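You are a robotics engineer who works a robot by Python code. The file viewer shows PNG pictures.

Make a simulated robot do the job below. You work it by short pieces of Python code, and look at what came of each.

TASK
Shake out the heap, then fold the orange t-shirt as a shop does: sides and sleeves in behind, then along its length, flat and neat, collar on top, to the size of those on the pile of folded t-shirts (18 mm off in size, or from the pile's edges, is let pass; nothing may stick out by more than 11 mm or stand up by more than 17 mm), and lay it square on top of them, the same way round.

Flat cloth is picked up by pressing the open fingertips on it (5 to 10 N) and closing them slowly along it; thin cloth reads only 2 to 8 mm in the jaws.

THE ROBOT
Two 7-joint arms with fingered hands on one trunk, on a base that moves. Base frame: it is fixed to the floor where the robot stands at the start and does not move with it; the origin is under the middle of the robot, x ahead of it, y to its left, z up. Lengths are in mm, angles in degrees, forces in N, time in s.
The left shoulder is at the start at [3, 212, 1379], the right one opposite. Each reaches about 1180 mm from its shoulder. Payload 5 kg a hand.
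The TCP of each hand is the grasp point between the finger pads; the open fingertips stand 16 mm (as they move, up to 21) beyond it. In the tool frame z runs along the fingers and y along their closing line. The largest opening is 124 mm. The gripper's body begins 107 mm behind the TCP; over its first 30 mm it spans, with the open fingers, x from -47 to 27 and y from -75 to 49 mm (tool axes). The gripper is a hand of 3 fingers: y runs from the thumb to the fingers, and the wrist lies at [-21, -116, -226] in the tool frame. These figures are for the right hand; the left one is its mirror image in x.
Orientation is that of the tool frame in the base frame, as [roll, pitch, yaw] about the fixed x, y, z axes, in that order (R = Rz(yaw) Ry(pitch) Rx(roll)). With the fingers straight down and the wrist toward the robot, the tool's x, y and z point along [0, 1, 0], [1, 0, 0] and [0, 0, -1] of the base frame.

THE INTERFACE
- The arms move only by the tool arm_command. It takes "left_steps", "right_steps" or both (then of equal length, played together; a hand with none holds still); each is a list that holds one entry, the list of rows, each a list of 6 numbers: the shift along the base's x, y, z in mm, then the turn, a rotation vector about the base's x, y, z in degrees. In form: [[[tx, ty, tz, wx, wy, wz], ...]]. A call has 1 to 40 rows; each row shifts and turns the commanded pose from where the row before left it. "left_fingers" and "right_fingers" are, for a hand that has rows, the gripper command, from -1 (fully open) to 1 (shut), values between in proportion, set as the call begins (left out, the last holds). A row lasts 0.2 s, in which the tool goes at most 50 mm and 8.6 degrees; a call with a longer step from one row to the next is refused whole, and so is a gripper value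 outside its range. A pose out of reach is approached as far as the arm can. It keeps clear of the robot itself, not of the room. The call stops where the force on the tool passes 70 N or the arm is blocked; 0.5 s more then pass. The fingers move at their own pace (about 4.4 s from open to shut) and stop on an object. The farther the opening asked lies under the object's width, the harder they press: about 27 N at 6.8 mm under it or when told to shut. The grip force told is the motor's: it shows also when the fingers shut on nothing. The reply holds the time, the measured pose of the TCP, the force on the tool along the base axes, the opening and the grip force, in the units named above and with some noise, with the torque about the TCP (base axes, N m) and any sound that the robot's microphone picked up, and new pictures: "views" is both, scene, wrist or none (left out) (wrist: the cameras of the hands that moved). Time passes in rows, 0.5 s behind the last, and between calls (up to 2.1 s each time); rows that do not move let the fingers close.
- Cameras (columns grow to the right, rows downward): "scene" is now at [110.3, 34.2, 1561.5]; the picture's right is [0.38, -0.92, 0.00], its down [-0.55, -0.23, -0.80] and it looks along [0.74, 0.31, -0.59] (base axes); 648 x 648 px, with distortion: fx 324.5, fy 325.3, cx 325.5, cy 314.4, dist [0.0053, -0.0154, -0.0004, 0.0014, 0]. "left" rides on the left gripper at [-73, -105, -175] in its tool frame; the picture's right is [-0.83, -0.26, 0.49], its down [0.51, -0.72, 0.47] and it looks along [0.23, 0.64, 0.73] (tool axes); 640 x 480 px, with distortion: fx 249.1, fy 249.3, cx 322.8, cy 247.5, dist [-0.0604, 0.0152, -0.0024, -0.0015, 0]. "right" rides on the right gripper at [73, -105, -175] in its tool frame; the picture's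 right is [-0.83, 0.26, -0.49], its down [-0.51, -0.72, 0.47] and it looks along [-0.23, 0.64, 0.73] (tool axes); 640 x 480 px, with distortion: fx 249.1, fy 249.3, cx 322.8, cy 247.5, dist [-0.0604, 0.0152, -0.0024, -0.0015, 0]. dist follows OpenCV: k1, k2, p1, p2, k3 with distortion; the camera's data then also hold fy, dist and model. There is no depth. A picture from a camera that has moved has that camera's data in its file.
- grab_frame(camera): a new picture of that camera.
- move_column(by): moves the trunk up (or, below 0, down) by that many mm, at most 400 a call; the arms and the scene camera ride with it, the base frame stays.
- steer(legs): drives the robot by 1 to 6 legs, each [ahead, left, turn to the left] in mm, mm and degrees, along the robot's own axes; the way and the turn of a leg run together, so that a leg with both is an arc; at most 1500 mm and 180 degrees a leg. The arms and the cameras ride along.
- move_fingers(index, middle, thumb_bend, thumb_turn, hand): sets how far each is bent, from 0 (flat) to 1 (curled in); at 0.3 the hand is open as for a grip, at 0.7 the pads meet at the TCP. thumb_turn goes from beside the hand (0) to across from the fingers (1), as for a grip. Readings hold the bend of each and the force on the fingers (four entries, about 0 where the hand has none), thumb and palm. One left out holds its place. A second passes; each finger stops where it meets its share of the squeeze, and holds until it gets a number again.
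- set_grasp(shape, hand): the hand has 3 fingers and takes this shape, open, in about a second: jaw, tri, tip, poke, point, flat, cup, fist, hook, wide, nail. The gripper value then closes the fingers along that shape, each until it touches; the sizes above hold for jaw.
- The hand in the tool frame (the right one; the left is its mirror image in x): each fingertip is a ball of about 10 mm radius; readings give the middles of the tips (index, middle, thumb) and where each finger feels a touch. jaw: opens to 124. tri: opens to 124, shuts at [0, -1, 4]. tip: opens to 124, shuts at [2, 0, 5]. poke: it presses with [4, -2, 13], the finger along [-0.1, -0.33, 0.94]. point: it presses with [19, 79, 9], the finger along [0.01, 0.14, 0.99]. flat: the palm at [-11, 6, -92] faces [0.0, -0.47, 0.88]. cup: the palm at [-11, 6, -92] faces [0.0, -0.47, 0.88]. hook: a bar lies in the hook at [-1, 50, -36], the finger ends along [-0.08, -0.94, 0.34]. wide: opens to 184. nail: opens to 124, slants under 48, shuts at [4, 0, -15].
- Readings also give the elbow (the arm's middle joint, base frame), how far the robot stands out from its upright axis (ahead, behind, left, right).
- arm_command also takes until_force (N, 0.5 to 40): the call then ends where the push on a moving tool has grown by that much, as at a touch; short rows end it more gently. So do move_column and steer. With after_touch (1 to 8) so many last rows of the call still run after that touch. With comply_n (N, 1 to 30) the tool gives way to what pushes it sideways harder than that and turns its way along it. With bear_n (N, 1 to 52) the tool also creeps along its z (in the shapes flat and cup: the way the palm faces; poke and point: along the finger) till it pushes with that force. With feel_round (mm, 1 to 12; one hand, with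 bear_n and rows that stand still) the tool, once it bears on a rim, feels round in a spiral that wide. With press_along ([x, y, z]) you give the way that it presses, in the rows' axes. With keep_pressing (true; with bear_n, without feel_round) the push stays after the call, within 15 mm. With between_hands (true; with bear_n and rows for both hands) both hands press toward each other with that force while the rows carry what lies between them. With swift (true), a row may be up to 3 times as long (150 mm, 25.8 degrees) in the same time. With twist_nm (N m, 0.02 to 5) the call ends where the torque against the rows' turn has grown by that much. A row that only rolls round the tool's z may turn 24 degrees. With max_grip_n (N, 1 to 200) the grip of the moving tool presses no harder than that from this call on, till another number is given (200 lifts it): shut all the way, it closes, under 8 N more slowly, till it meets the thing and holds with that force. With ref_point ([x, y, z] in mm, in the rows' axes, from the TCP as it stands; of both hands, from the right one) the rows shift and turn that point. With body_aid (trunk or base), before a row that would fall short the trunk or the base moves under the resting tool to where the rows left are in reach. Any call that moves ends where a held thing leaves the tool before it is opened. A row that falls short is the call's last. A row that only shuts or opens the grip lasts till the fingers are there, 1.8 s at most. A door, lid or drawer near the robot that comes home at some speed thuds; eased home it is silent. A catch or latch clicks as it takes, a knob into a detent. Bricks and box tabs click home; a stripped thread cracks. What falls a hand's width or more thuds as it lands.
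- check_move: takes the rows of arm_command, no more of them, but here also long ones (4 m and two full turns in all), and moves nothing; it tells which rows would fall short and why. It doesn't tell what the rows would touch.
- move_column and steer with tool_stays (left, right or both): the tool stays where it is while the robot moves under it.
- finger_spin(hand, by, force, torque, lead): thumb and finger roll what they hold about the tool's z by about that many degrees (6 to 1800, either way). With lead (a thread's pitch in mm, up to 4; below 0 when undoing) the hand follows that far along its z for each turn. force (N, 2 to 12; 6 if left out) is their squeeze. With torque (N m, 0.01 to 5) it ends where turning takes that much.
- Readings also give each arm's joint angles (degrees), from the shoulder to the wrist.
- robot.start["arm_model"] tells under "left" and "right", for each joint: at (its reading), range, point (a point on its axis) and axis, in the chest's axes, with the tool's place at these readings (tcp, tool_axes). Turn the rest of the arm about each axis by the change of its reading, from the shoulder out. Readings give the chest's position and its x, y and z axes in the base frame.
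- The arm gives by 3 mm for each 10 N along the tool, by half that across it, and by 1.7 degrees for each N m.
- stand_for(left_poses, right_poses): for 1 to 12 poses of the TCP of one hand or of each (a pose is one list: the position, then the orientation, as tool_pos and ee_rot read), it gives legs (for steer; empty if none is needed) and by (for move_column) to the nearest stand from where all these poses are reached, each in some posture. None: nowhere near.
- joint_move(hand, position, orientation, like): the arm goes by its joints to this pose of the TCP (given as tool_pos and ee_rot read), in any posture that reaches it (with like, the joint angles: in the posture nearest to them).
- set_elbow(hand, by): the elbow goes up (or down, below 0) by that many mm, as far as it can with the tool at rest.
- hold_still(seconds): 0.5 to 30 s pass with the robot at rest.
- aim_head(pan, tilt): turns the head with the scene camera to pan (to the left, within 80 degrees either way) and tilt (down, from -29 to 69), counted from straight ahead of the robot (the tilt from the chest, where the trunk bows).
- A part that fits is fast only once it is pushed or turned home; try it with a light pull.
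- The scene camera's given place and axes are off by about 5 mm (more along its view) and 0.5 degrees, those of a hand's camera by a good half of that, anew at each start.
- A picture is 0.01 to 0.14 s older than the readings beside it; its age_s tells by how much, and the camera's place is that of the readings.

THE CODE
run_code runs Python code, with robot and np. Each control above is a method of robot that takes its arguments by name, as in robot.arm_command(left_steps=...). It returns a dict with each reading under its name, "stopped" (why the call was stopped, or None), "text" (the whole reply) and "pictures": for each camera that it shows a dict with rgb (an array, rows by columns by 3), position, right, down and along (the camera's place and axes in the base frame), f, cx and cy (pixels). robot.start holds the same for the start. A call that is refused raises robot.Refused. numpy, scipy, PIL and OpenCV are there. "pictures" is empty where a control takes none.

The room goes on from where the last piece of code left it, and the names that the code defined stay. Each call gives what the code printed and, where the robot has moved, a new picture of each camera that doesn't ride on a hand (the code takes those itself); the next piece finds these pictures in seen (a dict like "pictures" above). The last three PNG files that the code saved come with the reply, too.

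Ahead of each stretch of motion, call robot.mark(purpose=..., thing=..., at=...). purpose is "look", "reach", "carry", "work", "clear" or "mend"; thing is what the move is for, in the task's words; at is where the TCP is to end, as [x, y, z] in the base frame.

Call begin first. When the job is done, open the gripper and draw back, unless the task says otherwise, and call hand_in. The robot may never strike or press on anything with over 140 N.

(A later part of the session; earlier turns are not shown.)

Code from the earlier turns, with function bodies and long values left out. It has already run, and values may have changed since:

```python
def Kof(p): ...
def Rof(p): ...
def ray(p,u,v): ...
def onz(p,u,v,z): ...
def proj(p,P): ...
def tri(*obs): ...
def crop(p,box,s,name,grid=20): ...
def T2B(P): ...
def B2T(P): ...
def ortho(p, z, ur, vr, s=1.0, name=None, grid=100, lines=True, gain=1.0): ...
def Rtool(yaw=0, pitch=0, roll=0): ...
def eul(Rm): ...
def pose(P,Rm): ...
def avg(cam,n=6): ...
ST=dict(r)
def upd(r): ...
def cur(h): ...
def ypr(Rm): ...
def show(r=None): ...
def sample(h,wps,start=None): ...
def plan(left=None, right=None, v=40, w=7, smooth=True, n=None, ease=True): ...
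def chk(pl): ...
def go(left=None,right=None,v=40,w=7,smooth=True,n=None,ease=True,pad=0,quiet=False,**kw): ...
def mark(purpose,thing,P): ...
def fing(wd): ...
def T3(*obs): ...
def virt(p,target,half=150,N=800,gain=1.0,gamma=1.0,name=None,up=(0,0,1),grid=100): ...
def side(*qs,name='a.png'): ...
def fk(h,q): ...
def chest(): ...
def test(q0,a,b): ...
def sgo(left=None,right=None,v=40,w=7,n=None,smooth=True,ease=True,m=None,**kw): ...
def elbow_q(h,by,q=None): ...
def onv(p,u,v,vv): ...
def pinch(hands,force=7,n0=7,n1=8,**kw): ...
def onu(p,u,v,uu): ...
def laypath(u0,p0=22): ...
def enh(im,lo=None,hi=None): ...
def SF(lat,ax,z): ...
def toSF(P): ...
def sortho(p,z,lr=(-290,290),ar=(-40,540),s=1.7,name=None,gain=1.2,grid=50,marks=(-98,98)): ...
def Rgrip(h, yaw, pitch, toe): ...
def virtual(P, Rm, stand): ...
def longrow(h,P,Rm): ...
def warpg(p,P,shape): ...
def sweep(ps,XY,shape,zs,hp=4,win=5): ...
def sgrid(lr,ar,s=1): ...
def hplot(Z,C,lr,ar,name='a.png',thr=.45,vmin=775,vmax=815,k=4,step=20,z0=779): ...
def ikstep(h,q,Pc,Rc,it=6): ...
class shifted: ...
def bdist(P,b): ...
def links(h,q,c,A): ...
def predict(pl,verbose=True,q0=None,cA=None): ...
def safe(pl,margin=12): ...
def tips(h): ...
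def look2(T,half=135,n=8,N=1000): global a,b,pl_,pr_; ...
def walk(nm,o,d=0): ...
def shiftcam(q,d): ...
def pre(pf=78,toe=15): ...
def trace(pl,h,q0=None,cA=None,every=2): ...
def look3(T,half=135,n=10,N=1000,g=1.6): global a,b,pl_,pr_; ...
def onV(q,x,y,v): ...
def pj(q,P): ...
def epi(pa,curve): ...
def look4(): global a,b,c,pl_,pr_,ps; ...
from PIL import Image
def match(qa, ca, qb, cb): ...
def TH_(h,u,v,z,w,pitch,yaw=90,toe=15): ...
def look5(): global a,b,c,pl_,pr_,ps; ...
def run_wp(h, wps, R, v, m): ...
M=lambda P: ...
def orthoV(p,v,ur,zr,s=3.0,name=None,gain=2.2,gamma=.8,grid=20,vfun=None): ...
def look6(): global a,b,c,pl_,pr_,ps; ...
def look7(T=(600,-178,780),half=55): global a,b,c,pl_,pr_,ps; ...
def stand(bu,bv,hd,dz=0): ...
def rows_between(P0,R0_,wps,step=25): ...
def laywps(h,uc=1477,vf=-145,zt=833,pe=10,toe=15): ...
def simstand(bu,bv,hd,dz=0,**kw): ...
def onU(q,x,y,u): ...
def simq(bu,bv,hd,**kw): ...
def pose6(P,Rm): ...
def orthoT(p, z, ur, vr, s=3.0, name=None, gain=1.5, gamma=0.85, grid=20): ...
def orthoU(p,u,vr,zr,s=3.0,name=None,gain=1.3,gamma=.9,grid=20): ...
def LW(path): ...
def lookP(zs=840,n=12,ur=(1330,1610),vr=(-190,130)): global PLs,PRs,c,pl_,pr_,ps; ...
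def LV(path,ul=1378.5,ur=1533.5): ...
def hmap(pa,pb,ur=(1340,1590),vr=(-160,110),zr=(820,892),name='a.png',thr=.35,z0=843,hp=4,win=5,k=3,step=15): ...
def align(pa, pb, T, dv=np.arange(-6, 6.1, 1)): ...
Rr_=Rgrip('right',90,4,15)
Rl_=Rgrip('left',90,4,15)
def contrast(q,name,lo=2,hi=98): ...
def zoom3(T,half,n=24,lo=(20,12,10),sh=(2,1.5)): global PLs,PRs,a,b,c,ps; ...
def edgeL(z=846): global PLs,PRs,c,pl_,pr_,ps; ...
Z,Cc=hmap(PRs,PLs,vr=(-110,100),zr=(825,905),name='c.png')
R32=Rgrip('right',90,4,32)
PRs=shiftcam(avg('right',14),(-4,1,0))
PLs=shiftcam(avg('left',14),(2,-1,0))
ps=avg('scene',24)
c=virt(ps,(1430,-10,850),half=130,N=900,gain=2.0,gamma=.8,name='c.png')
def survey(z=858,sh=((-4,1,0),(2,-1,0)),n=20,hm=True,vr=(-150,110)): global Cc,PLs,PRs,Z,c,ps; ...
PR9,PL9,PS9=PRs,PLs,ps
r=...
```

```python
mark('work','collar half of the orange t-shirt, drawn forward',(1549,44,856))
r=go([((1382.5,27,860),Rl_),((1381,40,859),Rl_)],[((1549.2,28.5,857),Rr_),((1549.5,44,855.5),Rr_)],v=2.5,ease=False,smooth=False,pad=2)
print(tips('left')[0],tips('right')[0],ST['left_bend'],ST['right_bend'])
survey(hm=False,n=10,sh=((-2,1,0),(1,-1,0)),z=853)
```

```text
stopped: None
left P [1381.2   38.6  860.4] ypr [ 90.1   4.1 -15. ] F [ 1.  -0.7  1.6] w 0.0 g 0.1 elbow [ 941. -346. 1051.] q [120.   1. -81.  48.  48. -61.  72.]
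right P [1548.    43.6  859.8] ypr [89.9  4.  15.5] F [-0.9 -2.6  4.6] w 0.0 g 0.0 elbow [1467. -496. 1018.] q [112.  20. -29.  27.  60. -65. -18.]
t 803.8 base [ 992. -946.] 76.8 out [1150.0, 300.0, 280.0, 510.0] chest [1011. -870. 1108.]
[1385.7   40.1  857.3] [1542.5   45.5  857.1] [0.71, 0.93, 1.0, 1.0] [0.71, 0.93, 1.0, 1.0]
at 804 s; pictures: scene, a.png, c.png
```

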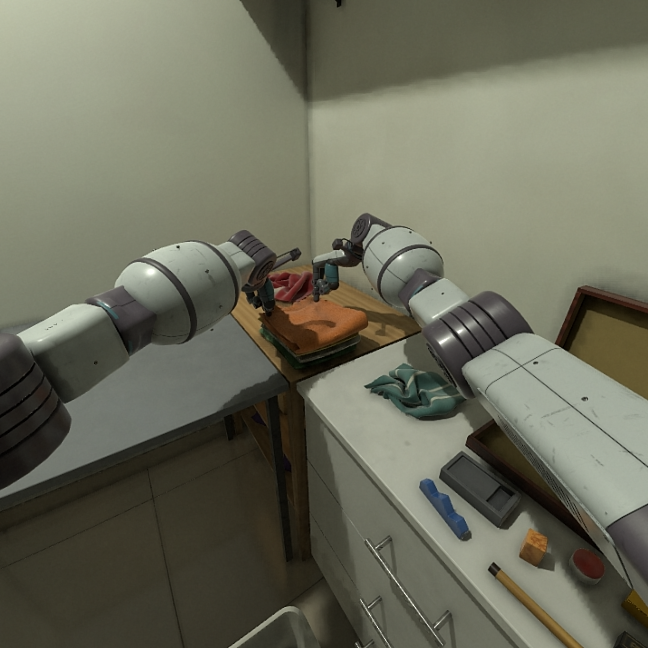

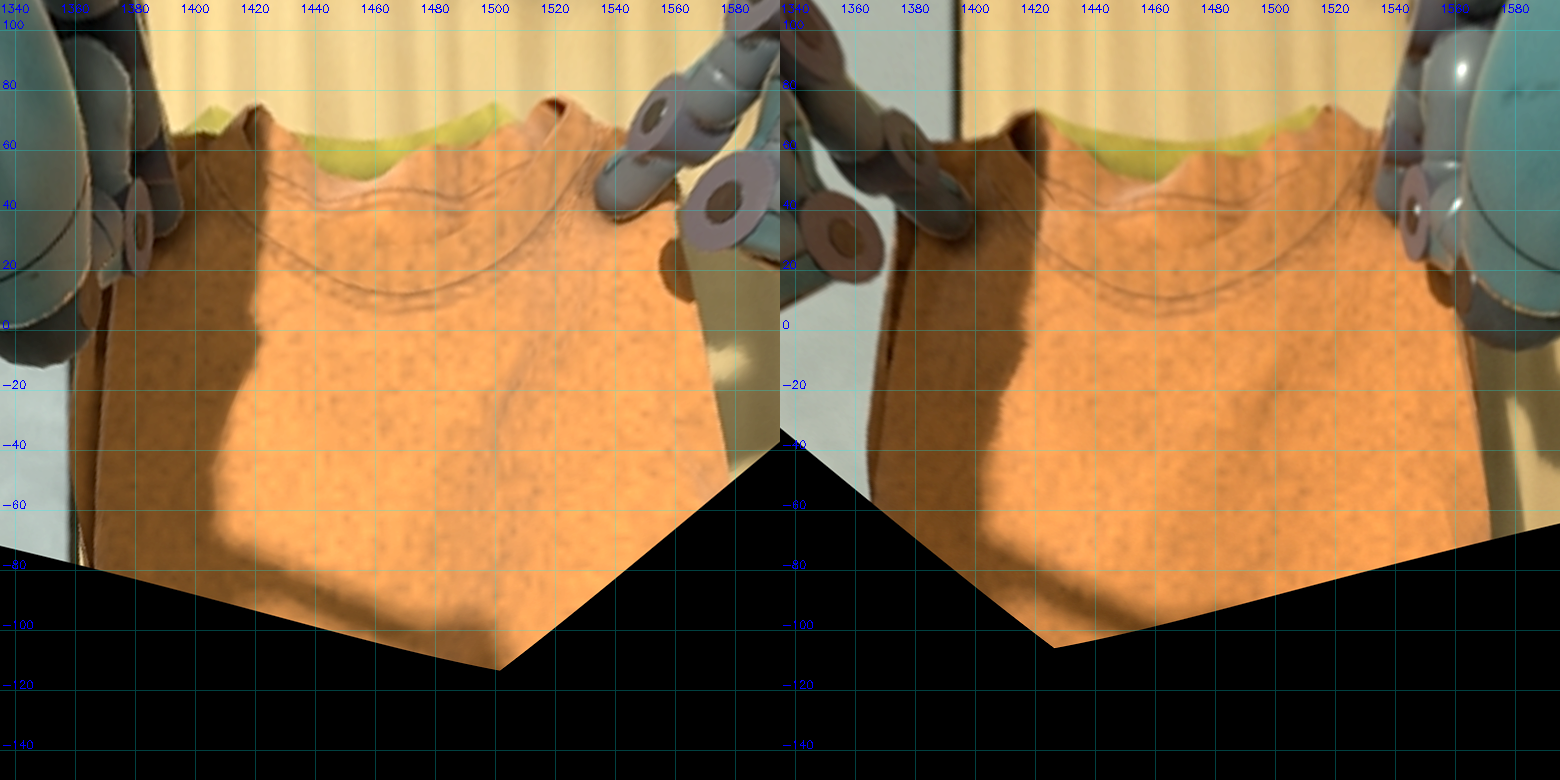

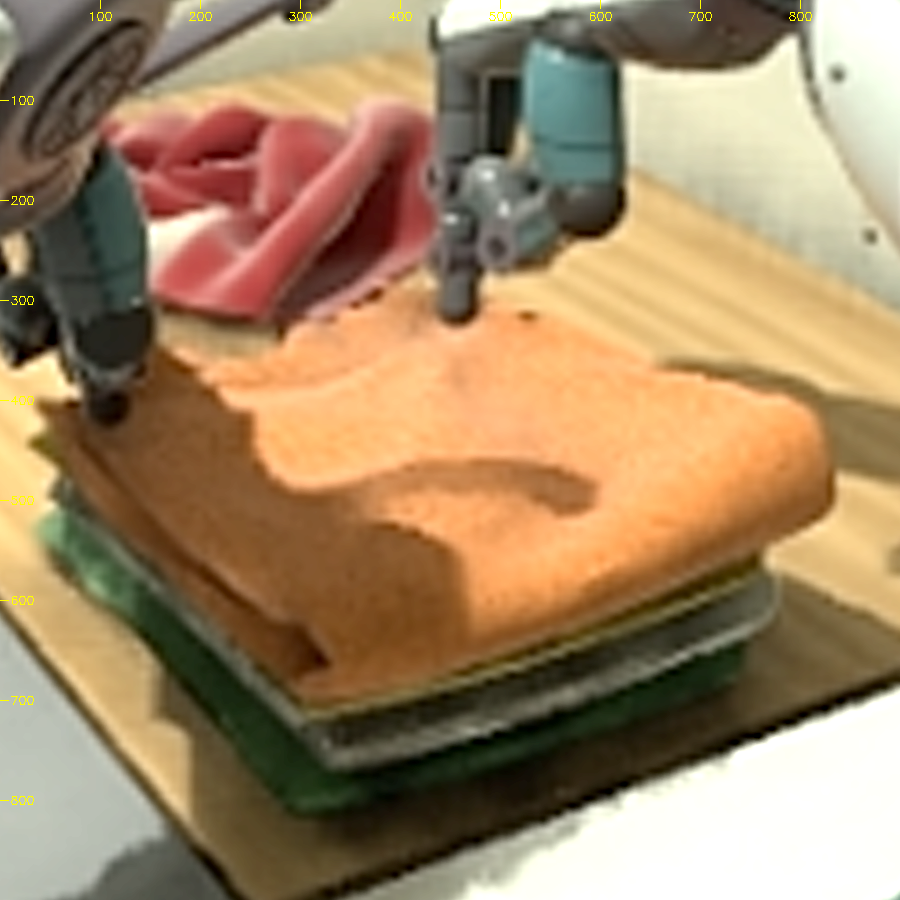

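```python
for nm,x,y in [('R top',790,397),('R tip',834,480),('R low',825,520),('R edge mid',690,378),('R edge far',590,325)]:
    print(nm,[onU(c,x,y,u).round().tolist() for u in (1560,1567,1574)])
for nm,x,y in [('L top',300,622),('L tip',328,662),('L low',305,708)]:
    print(nm,[onU(c,x,y,u).round().tolist() for u in (1360,1364,1368)])
c0=virt(PS9,(1530,-110,860),half=90,N=700,gain=1.7,gamma=.85);c1=virt(ps,(1530,-110,860),half=90,N=700,gain=1.7,gamma=.85)
Image.fromarray(np.hstack([c0['im'],c1['im']])).save('a.png')
c0=virt(PS9,(1390,-110,850),half=80,N=700,gain=3,gamma=.85);c1=virt(ps,(1390,-110,850),half=80,N=700,gain=3,gamma=.85)
Image.fromarray(np.hstack([c0['im'],c1['im']])).save('c.png')
PRs=shiftcam(avg('right',20),(-2,1,0));PLs=shiftcam(avg('left',20),(1,-1,0))
d=align(PRs,PLs,(1475,-30),dv=np.arange(-3,3.1,1))
Z,Cc=hmap(shiftcam(PRs,(0,d/2,0)),shiftcam(PLs,(0,-d/2,0)),vr=(-120,110),zr=(825,900),name='b.png')
```

```text
R top [[1560.0, -130.0, 887.0], [1567.0, -122.0, 882.0], [1574.0, -114.0, 876.0]]
R tip [[1560.0, -157.0, 867.0], [1567.0, -149.0, 861.0], [1574.0, -141.0, 855.0]]
R low [[1560.0, -154.0, 850.0], [1567.0, -146.0, 844.0], [1574.0, -138.0, 838.0]]
R edge mid [[1560.0, -73.0, 870.0], [1567.0, -64.0, 864.0], [1574.0, -55.0, 858.0]]
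R edge far [[1560.0, -7.0, 864.0], [1567.0, 3.0, 858.0], [1574.0, 13.0, 852.0]]
L top [[1360.0, -146.0, 870.0], [1364.0, -138.0, 864.0], [1368.0, -130.0, 858.0]]
L tip [[1360.0, -164.0, 865.0], [1364.0, -156.0, 859.0], [1368.0, -149.0, 854.0]]
L low [[1360.0, -147.0, 839.0], [1364.0, -139.0, 832.0], [1368.0, -132.0, 826.0]]
[0.29 0.42 0.64 0.78 0.72 0.49 0.32]
at 804 s; pictures: a.png, c.png, b.png
```

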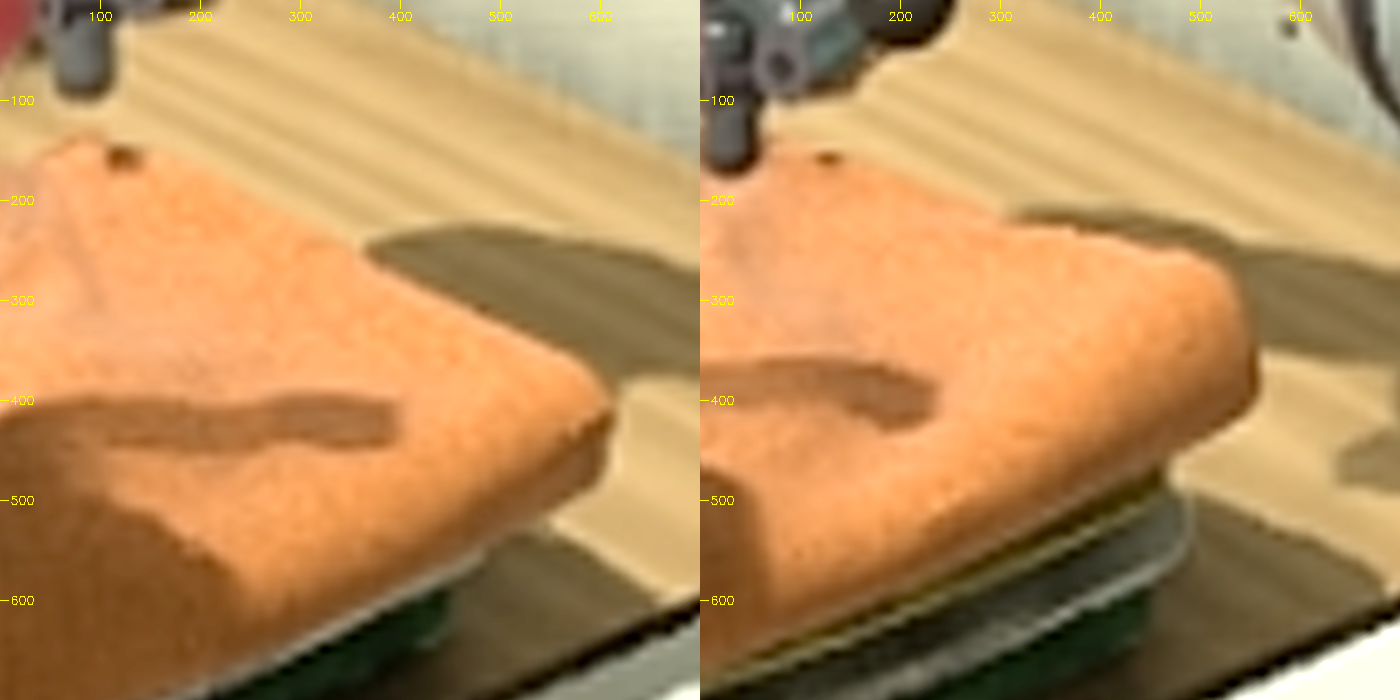

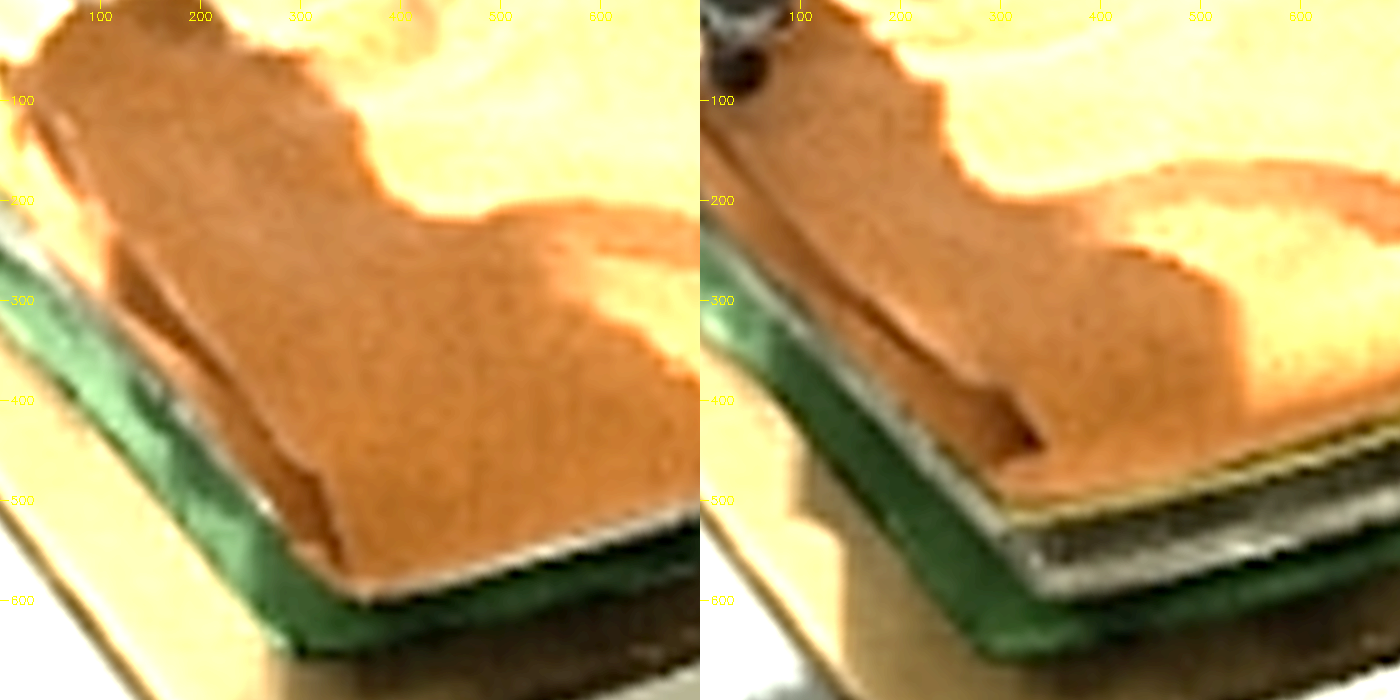

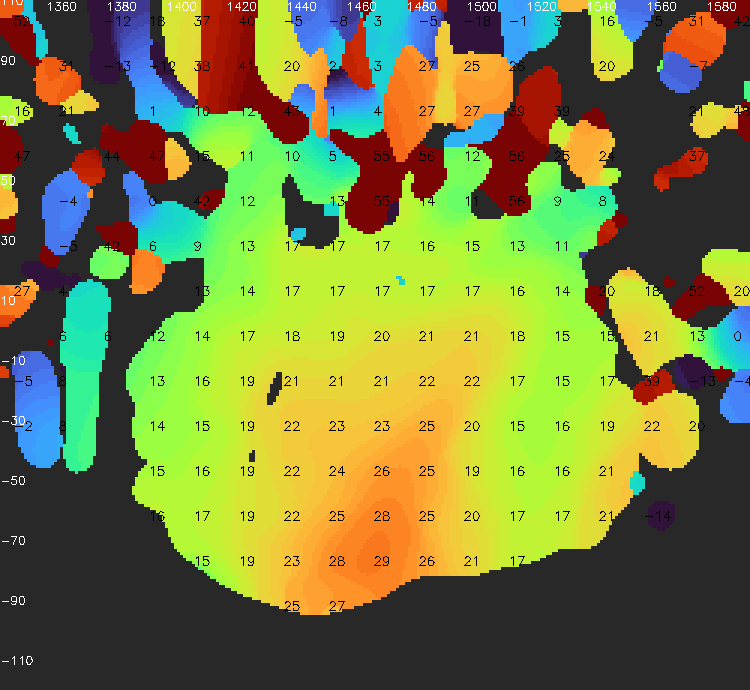

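```python
mark('work','collar half of the orange t-shirt, drawn forward',(1549,59,856))
r=go([((1380,57,857),Rl_)],[((1549.5,59,855.5),Rr_)],v=2.5,ease=False,smooth=False,pad=2)
print(tips('left')[0],tips('right')[0],ST['left_bend'],ST['right_bend'])
survey(hm=False,n=10,sh=((-2,1,0),(1,-1,0)),z=850,vr=(-130,130))
```

```text
stopped: None
left P [1379.9   56.4  859.5] ypr [ 90.1   4.2 -15. ] F [ 0.5 -2.2  3.6] w 0.0 g 0.1 elbow [ 958. -351. 1052.] q [120.  -1. -80.  42.  49. -59.  68.]
right P [1548.9   56.   859. ] ypr [90.2  4.4 14.7] F [-1.1 -3.4  9.1] w 0.0 g 0.1 elbow [1440. -475. 1063.] q [118.  16. -28.  13.  61. -61. -26.]
t 806.0 base [ 992. -946.] 76.8 out [1160.0, 300.0, 280.0, 510.0] chest [1011. -871. 1108.]
[1386.6   57.4  856.8] [1542.4   56.6  856.1] [0.71, 0.93, 1.0, 1.0] [0.71, 0.93, 1.0, 1.0]
at 808 s; pictures: scene, a.png, c.png
```

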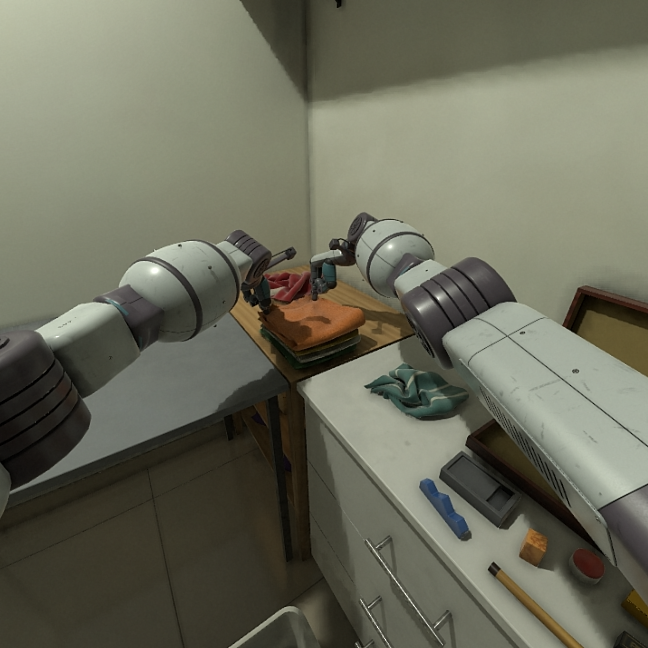

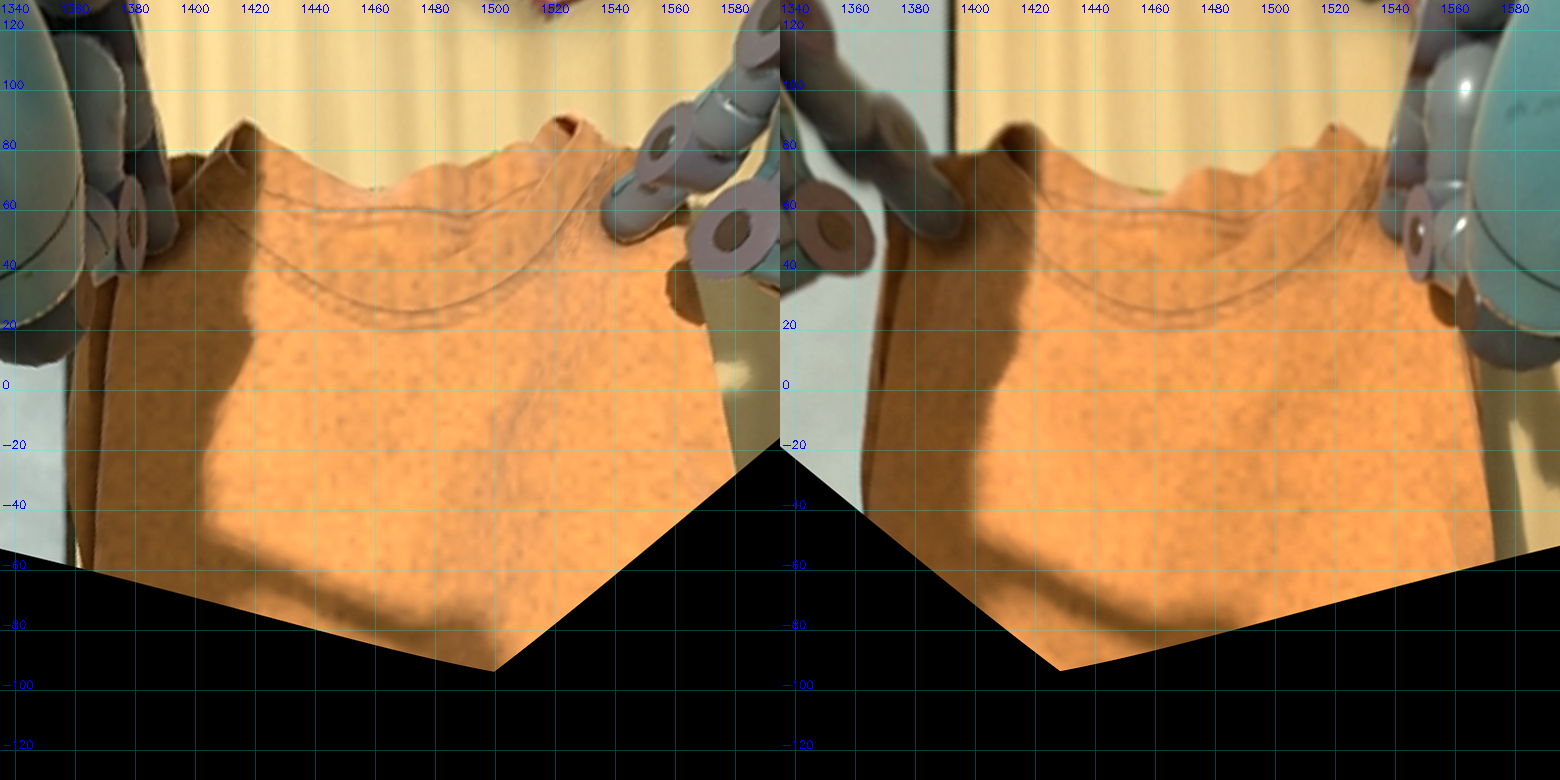

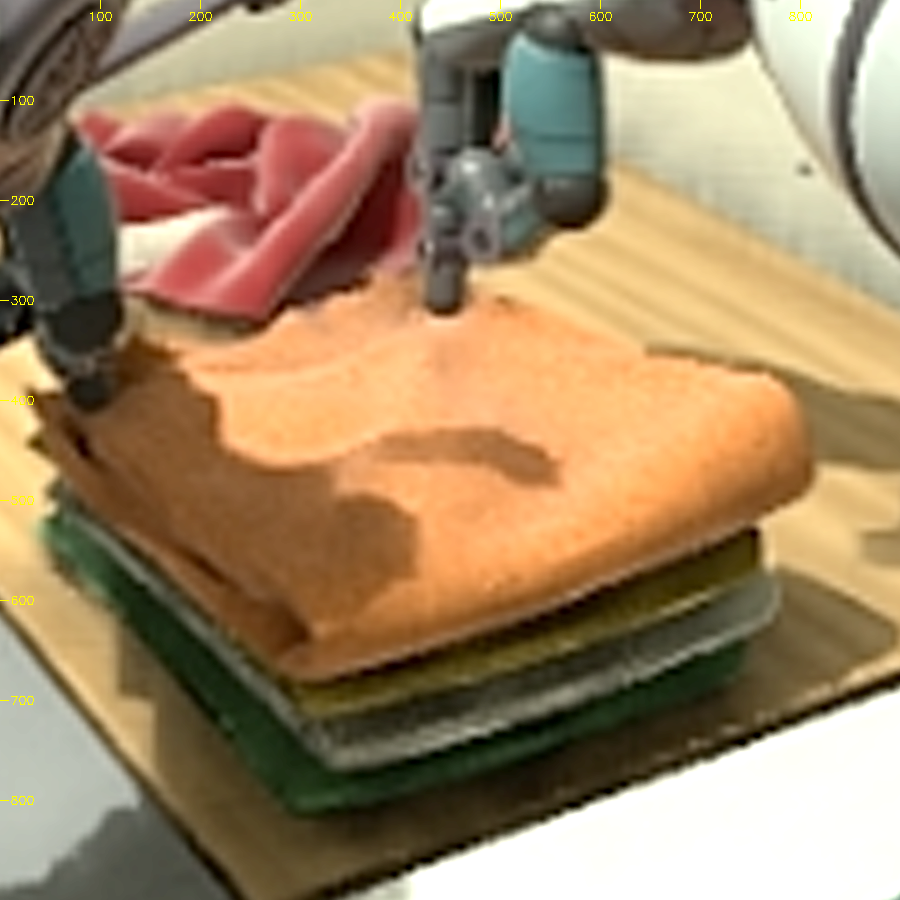

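```python
L_=[((1380,55,880),Rl_),((1381,20,912),Rl_),((1385,-75,925),Rl_)]
R_=[((1549,54,880),Rr_),((1549,20,912),Rr_),((1547,-75,925),Rr_)]
r=sgo(L_,R_,v=16,w=3,pad=2,m=('reach','fold of the orange t-shirt',(1547,-75,925)))
survey(z=858,sh=((-2,1,0),(1,-1,0)),vr=(-180,120))
PR10,PL10,PS10=PRs,PLs,ps
```

```text
left clear (87, 'pile', 10) err 0.0 elbow [ 886. -335. 1074.] q [122.   8. -81.  73.  46. -76.  84.]
right clear (34, 'clutter', 2) err 0.0 elbow [1558. -599.  939.] q [ 98.  35. -26.  67.  62. -78.   1.]
stopped: None
left P [1385.5  -72.4  920.8] ypr [ 90.1   3.9 -14.8] F [ 1.   0.4 -0.7] w 0.0 g 0.0 elbow [ 887. -333. 1077.] q [123.   8. -82.  73.  47. -75.  85.]
right P [1547.3  -73.3  919. ] ypr [90.1  3.6 14.9] F [-0.2  0.3  0.6] w 0.0 g 0.1 elbow [1559. -599.  938.] q [ 98.  35. -26.  67.  62. -78.   1.]
t 810.6 base [ 992. -946.] 76.9 out [1030.0, 300.0, 330.0, 570.0] chest [1011. -869. 1109.]
[0.35 0.37 0.44 0.59 0.74 0.78 0.69]
at 811 s; pictures: scene, a.png, b.png, c.png
```

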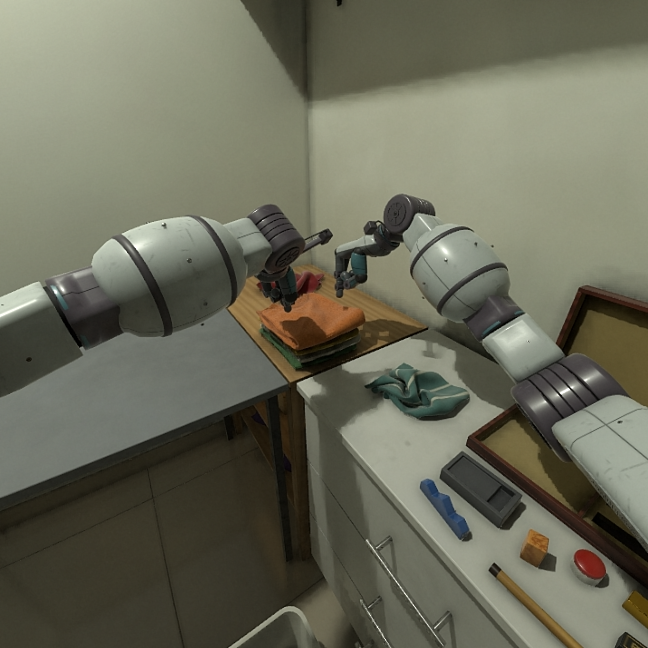

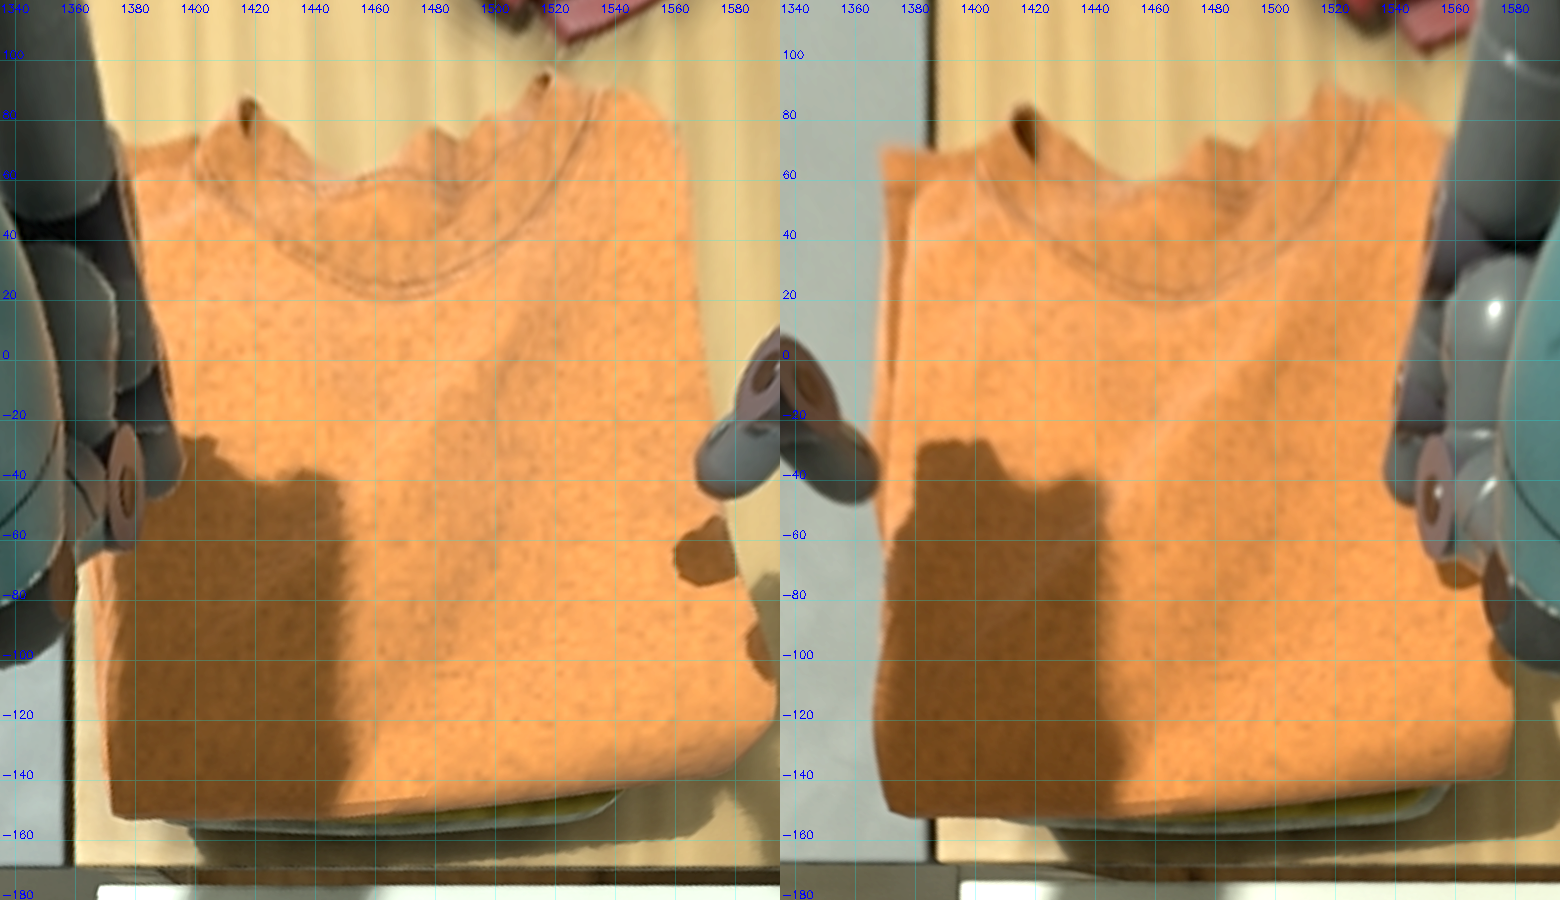

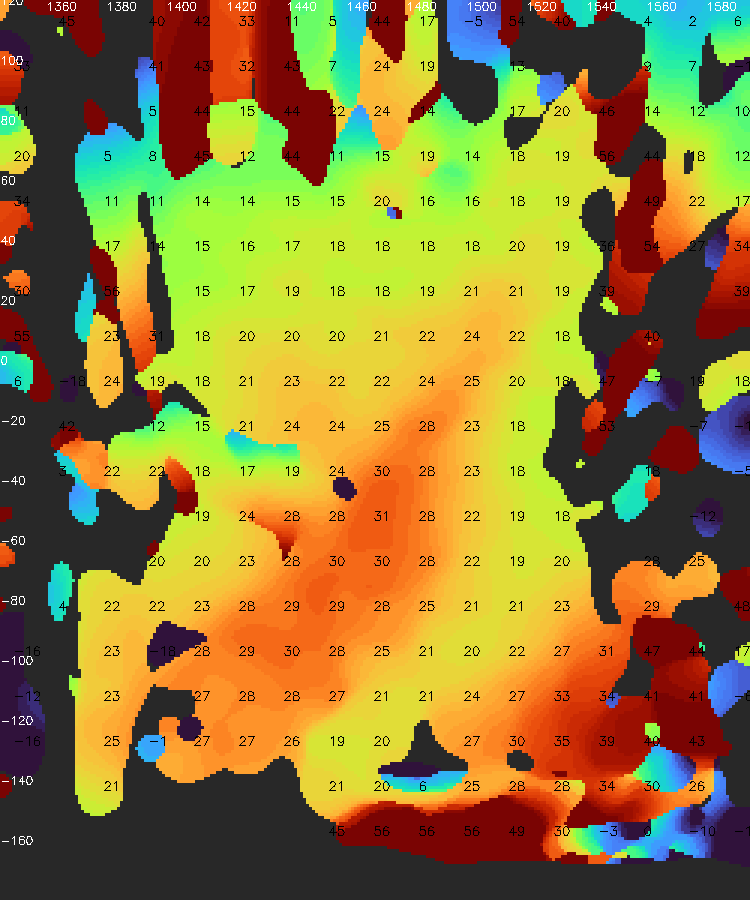

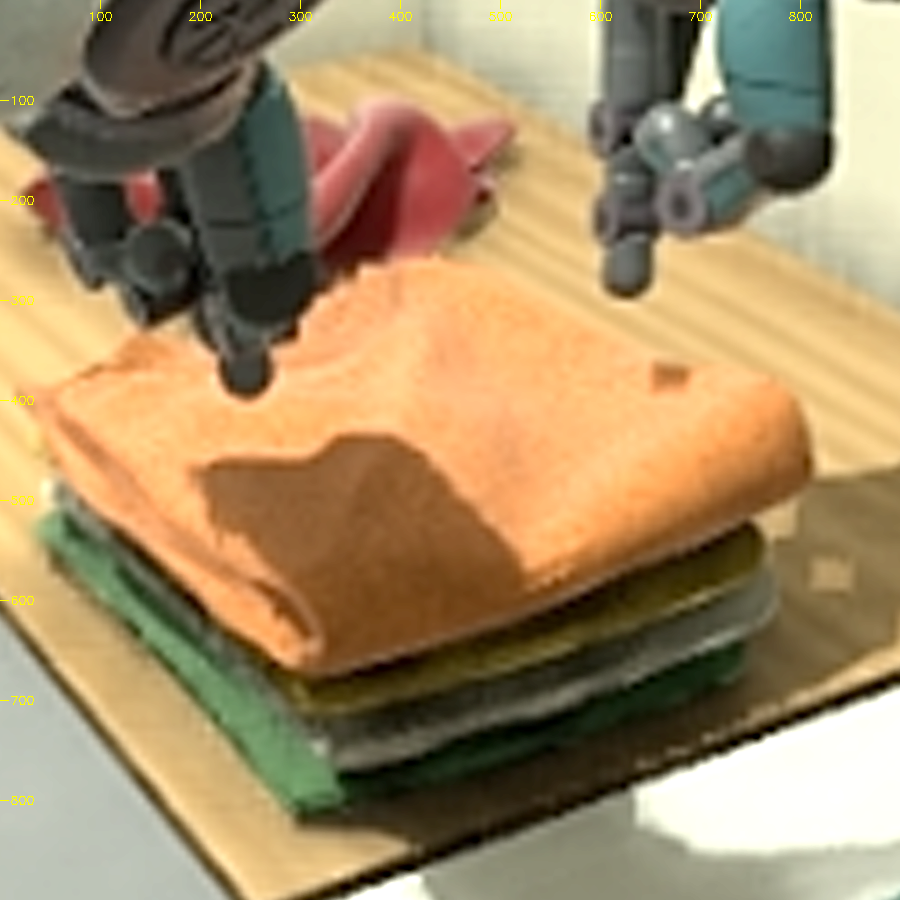

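```python
Rm10=Rgrip('right',90,-8,15)
print(B2T(Rm10@np.array([6.1,1.4,3.3])))
W=[((1563,-113,906),Rm10),((1563,-119,880),Rm10),((1563,-126,862),Rm10)]
pl=plan(None,W,v=6,w=3);print(safe(pl));trace(pl,'right',every=4)
a=virt(PRs,(1545,-110,870),half=60,N=900,gain=1.5,gamma=.9,name='a.png',up=(0,1,0))
b=virt(PLs,(1545,-110,870),half=60,N=900,gain=1.3,gamma=.9,name='b.png',up=(0,1,0))
```

```text
[-6.74625039  1.16247931 -1.78794506]
right clear (23, 'clutter', 2) err 0.0 elbow [1571. -618.  928.] q [ 95.  37. -28.  67.  63. -86.   3.]
True
r 0 [ 98.  35. -26.  67.  62. -79.   1.] el [1560. -599.  939.] wr [1627. -203. 1125.] 0.0
r 4 [ 99.  36. -27.  66.  63. -84.   2.] el [1566. -602.  948.] wr [1637. -206. 1132.] 0.0
r 8 [100.  36. -29.  64.  63. -88.   2.] el [1566. -599.  954.] wr [1641. -199. 1130.] 0.0
r 12 [ 98.  37. -29.  65.  63. -87.   2.] el [1568. -608.  940.] wr [1641. -204. 1106.] 0.0
r 16 [ 95.  37. -28.  67.  63. -86.   3.] el [1571. -618.  928.] wr [1641. -211. 1088.] 0.0
at 811 s; pictures: scene, a.png, b.png
```

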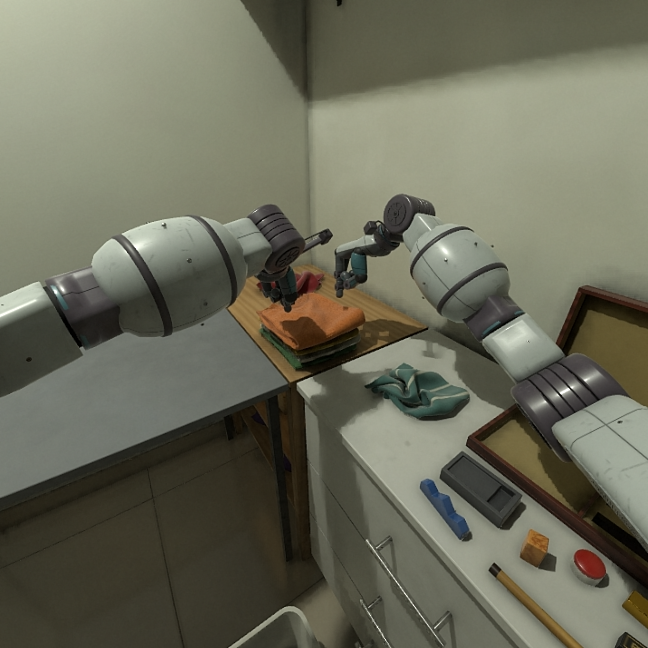

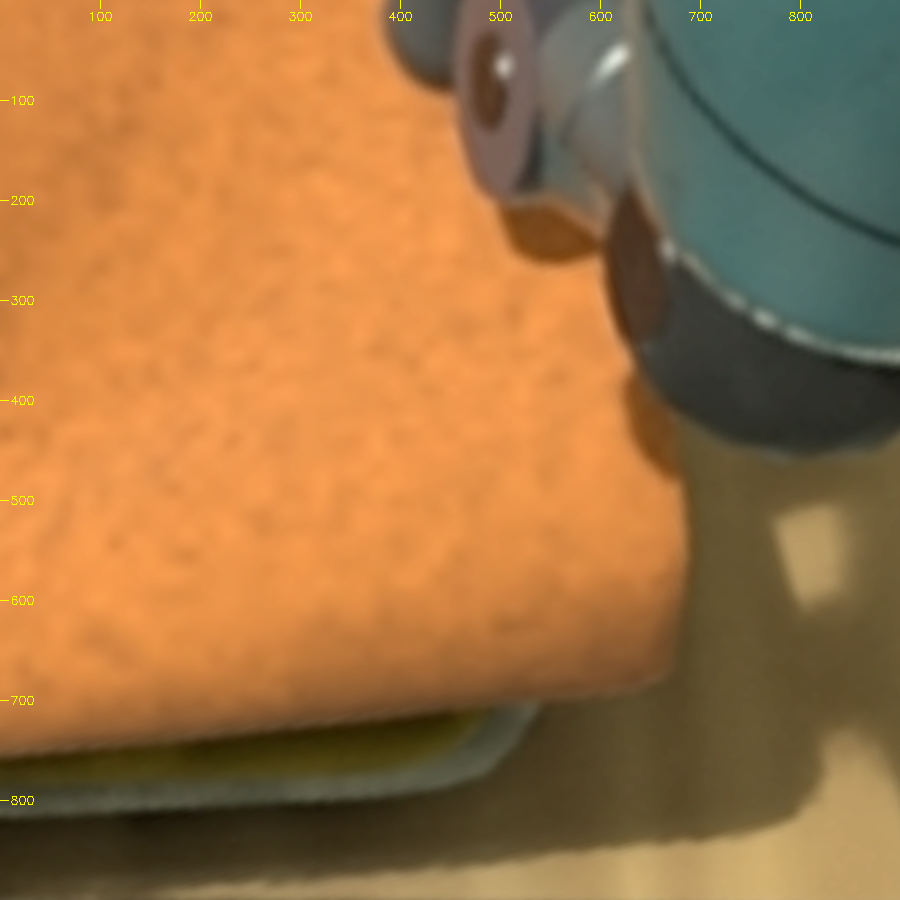

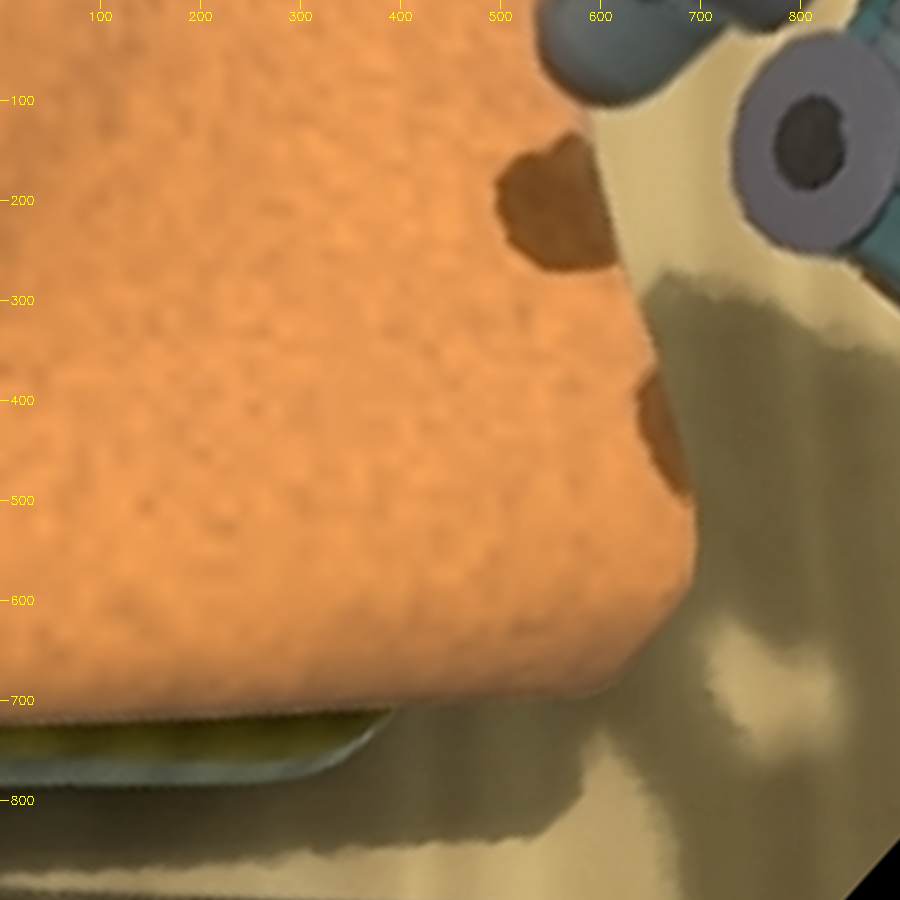

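```python
r=sgo(None,[((1563,-115,903),Rm10)],v=12,w=4,m=('work','right end of the fold, pressed flat',(1561,-128,860)),quiet=True)
r=go(None,[((1562.5,-120,882),Rm10),((1560.5,-128,862),Rm10),((1560.5,-129,854),Rm10)],v=4,ease=False,until_force=3)
print(tips('right')[0])
survey(z=858,sh=((-2,2,0),(1,-2,0)),vr=(-180,120),n=12,hm=False)
```

```text
right clear (35, 'clutter', 2) err 0.0 elbow [1566. -600.  953.] q [100.  36. -29.  64.  63. -88.   3.]
stopped: stopped in row 12 (right hand): the force on the tool changed by as much as was asked; the commanded pose now lies on the row's line, as far along as the tool got
left P [1385.5  -72.6  920.5] ypr [ 90.1   3.8 -14.7] F [ 1.   0.5 -0.6] w 0.0 g 0.0 elbow [ 888. -333. 1077.] q [123.   8. -82.  73.  47. -75.  85.]
right P [1560.7 -128.2  865.6] ypr [89.9 -8.  15.1] F [-0.2  0.7  2.2] w 0.0 g 0.0 elbow [1571. -618.  927.] q [ 95.  37. -28.  68.  63. -86.   3.]
t 815.2 base [ 992. -946.] 76.8 out [1000.0, 300.0, 320.0, 580.0] chest [1011. -869. 1108.]
[1554.7 -127.1  862.9]
at 815 s; pictures: scene, a.png, c.png
```

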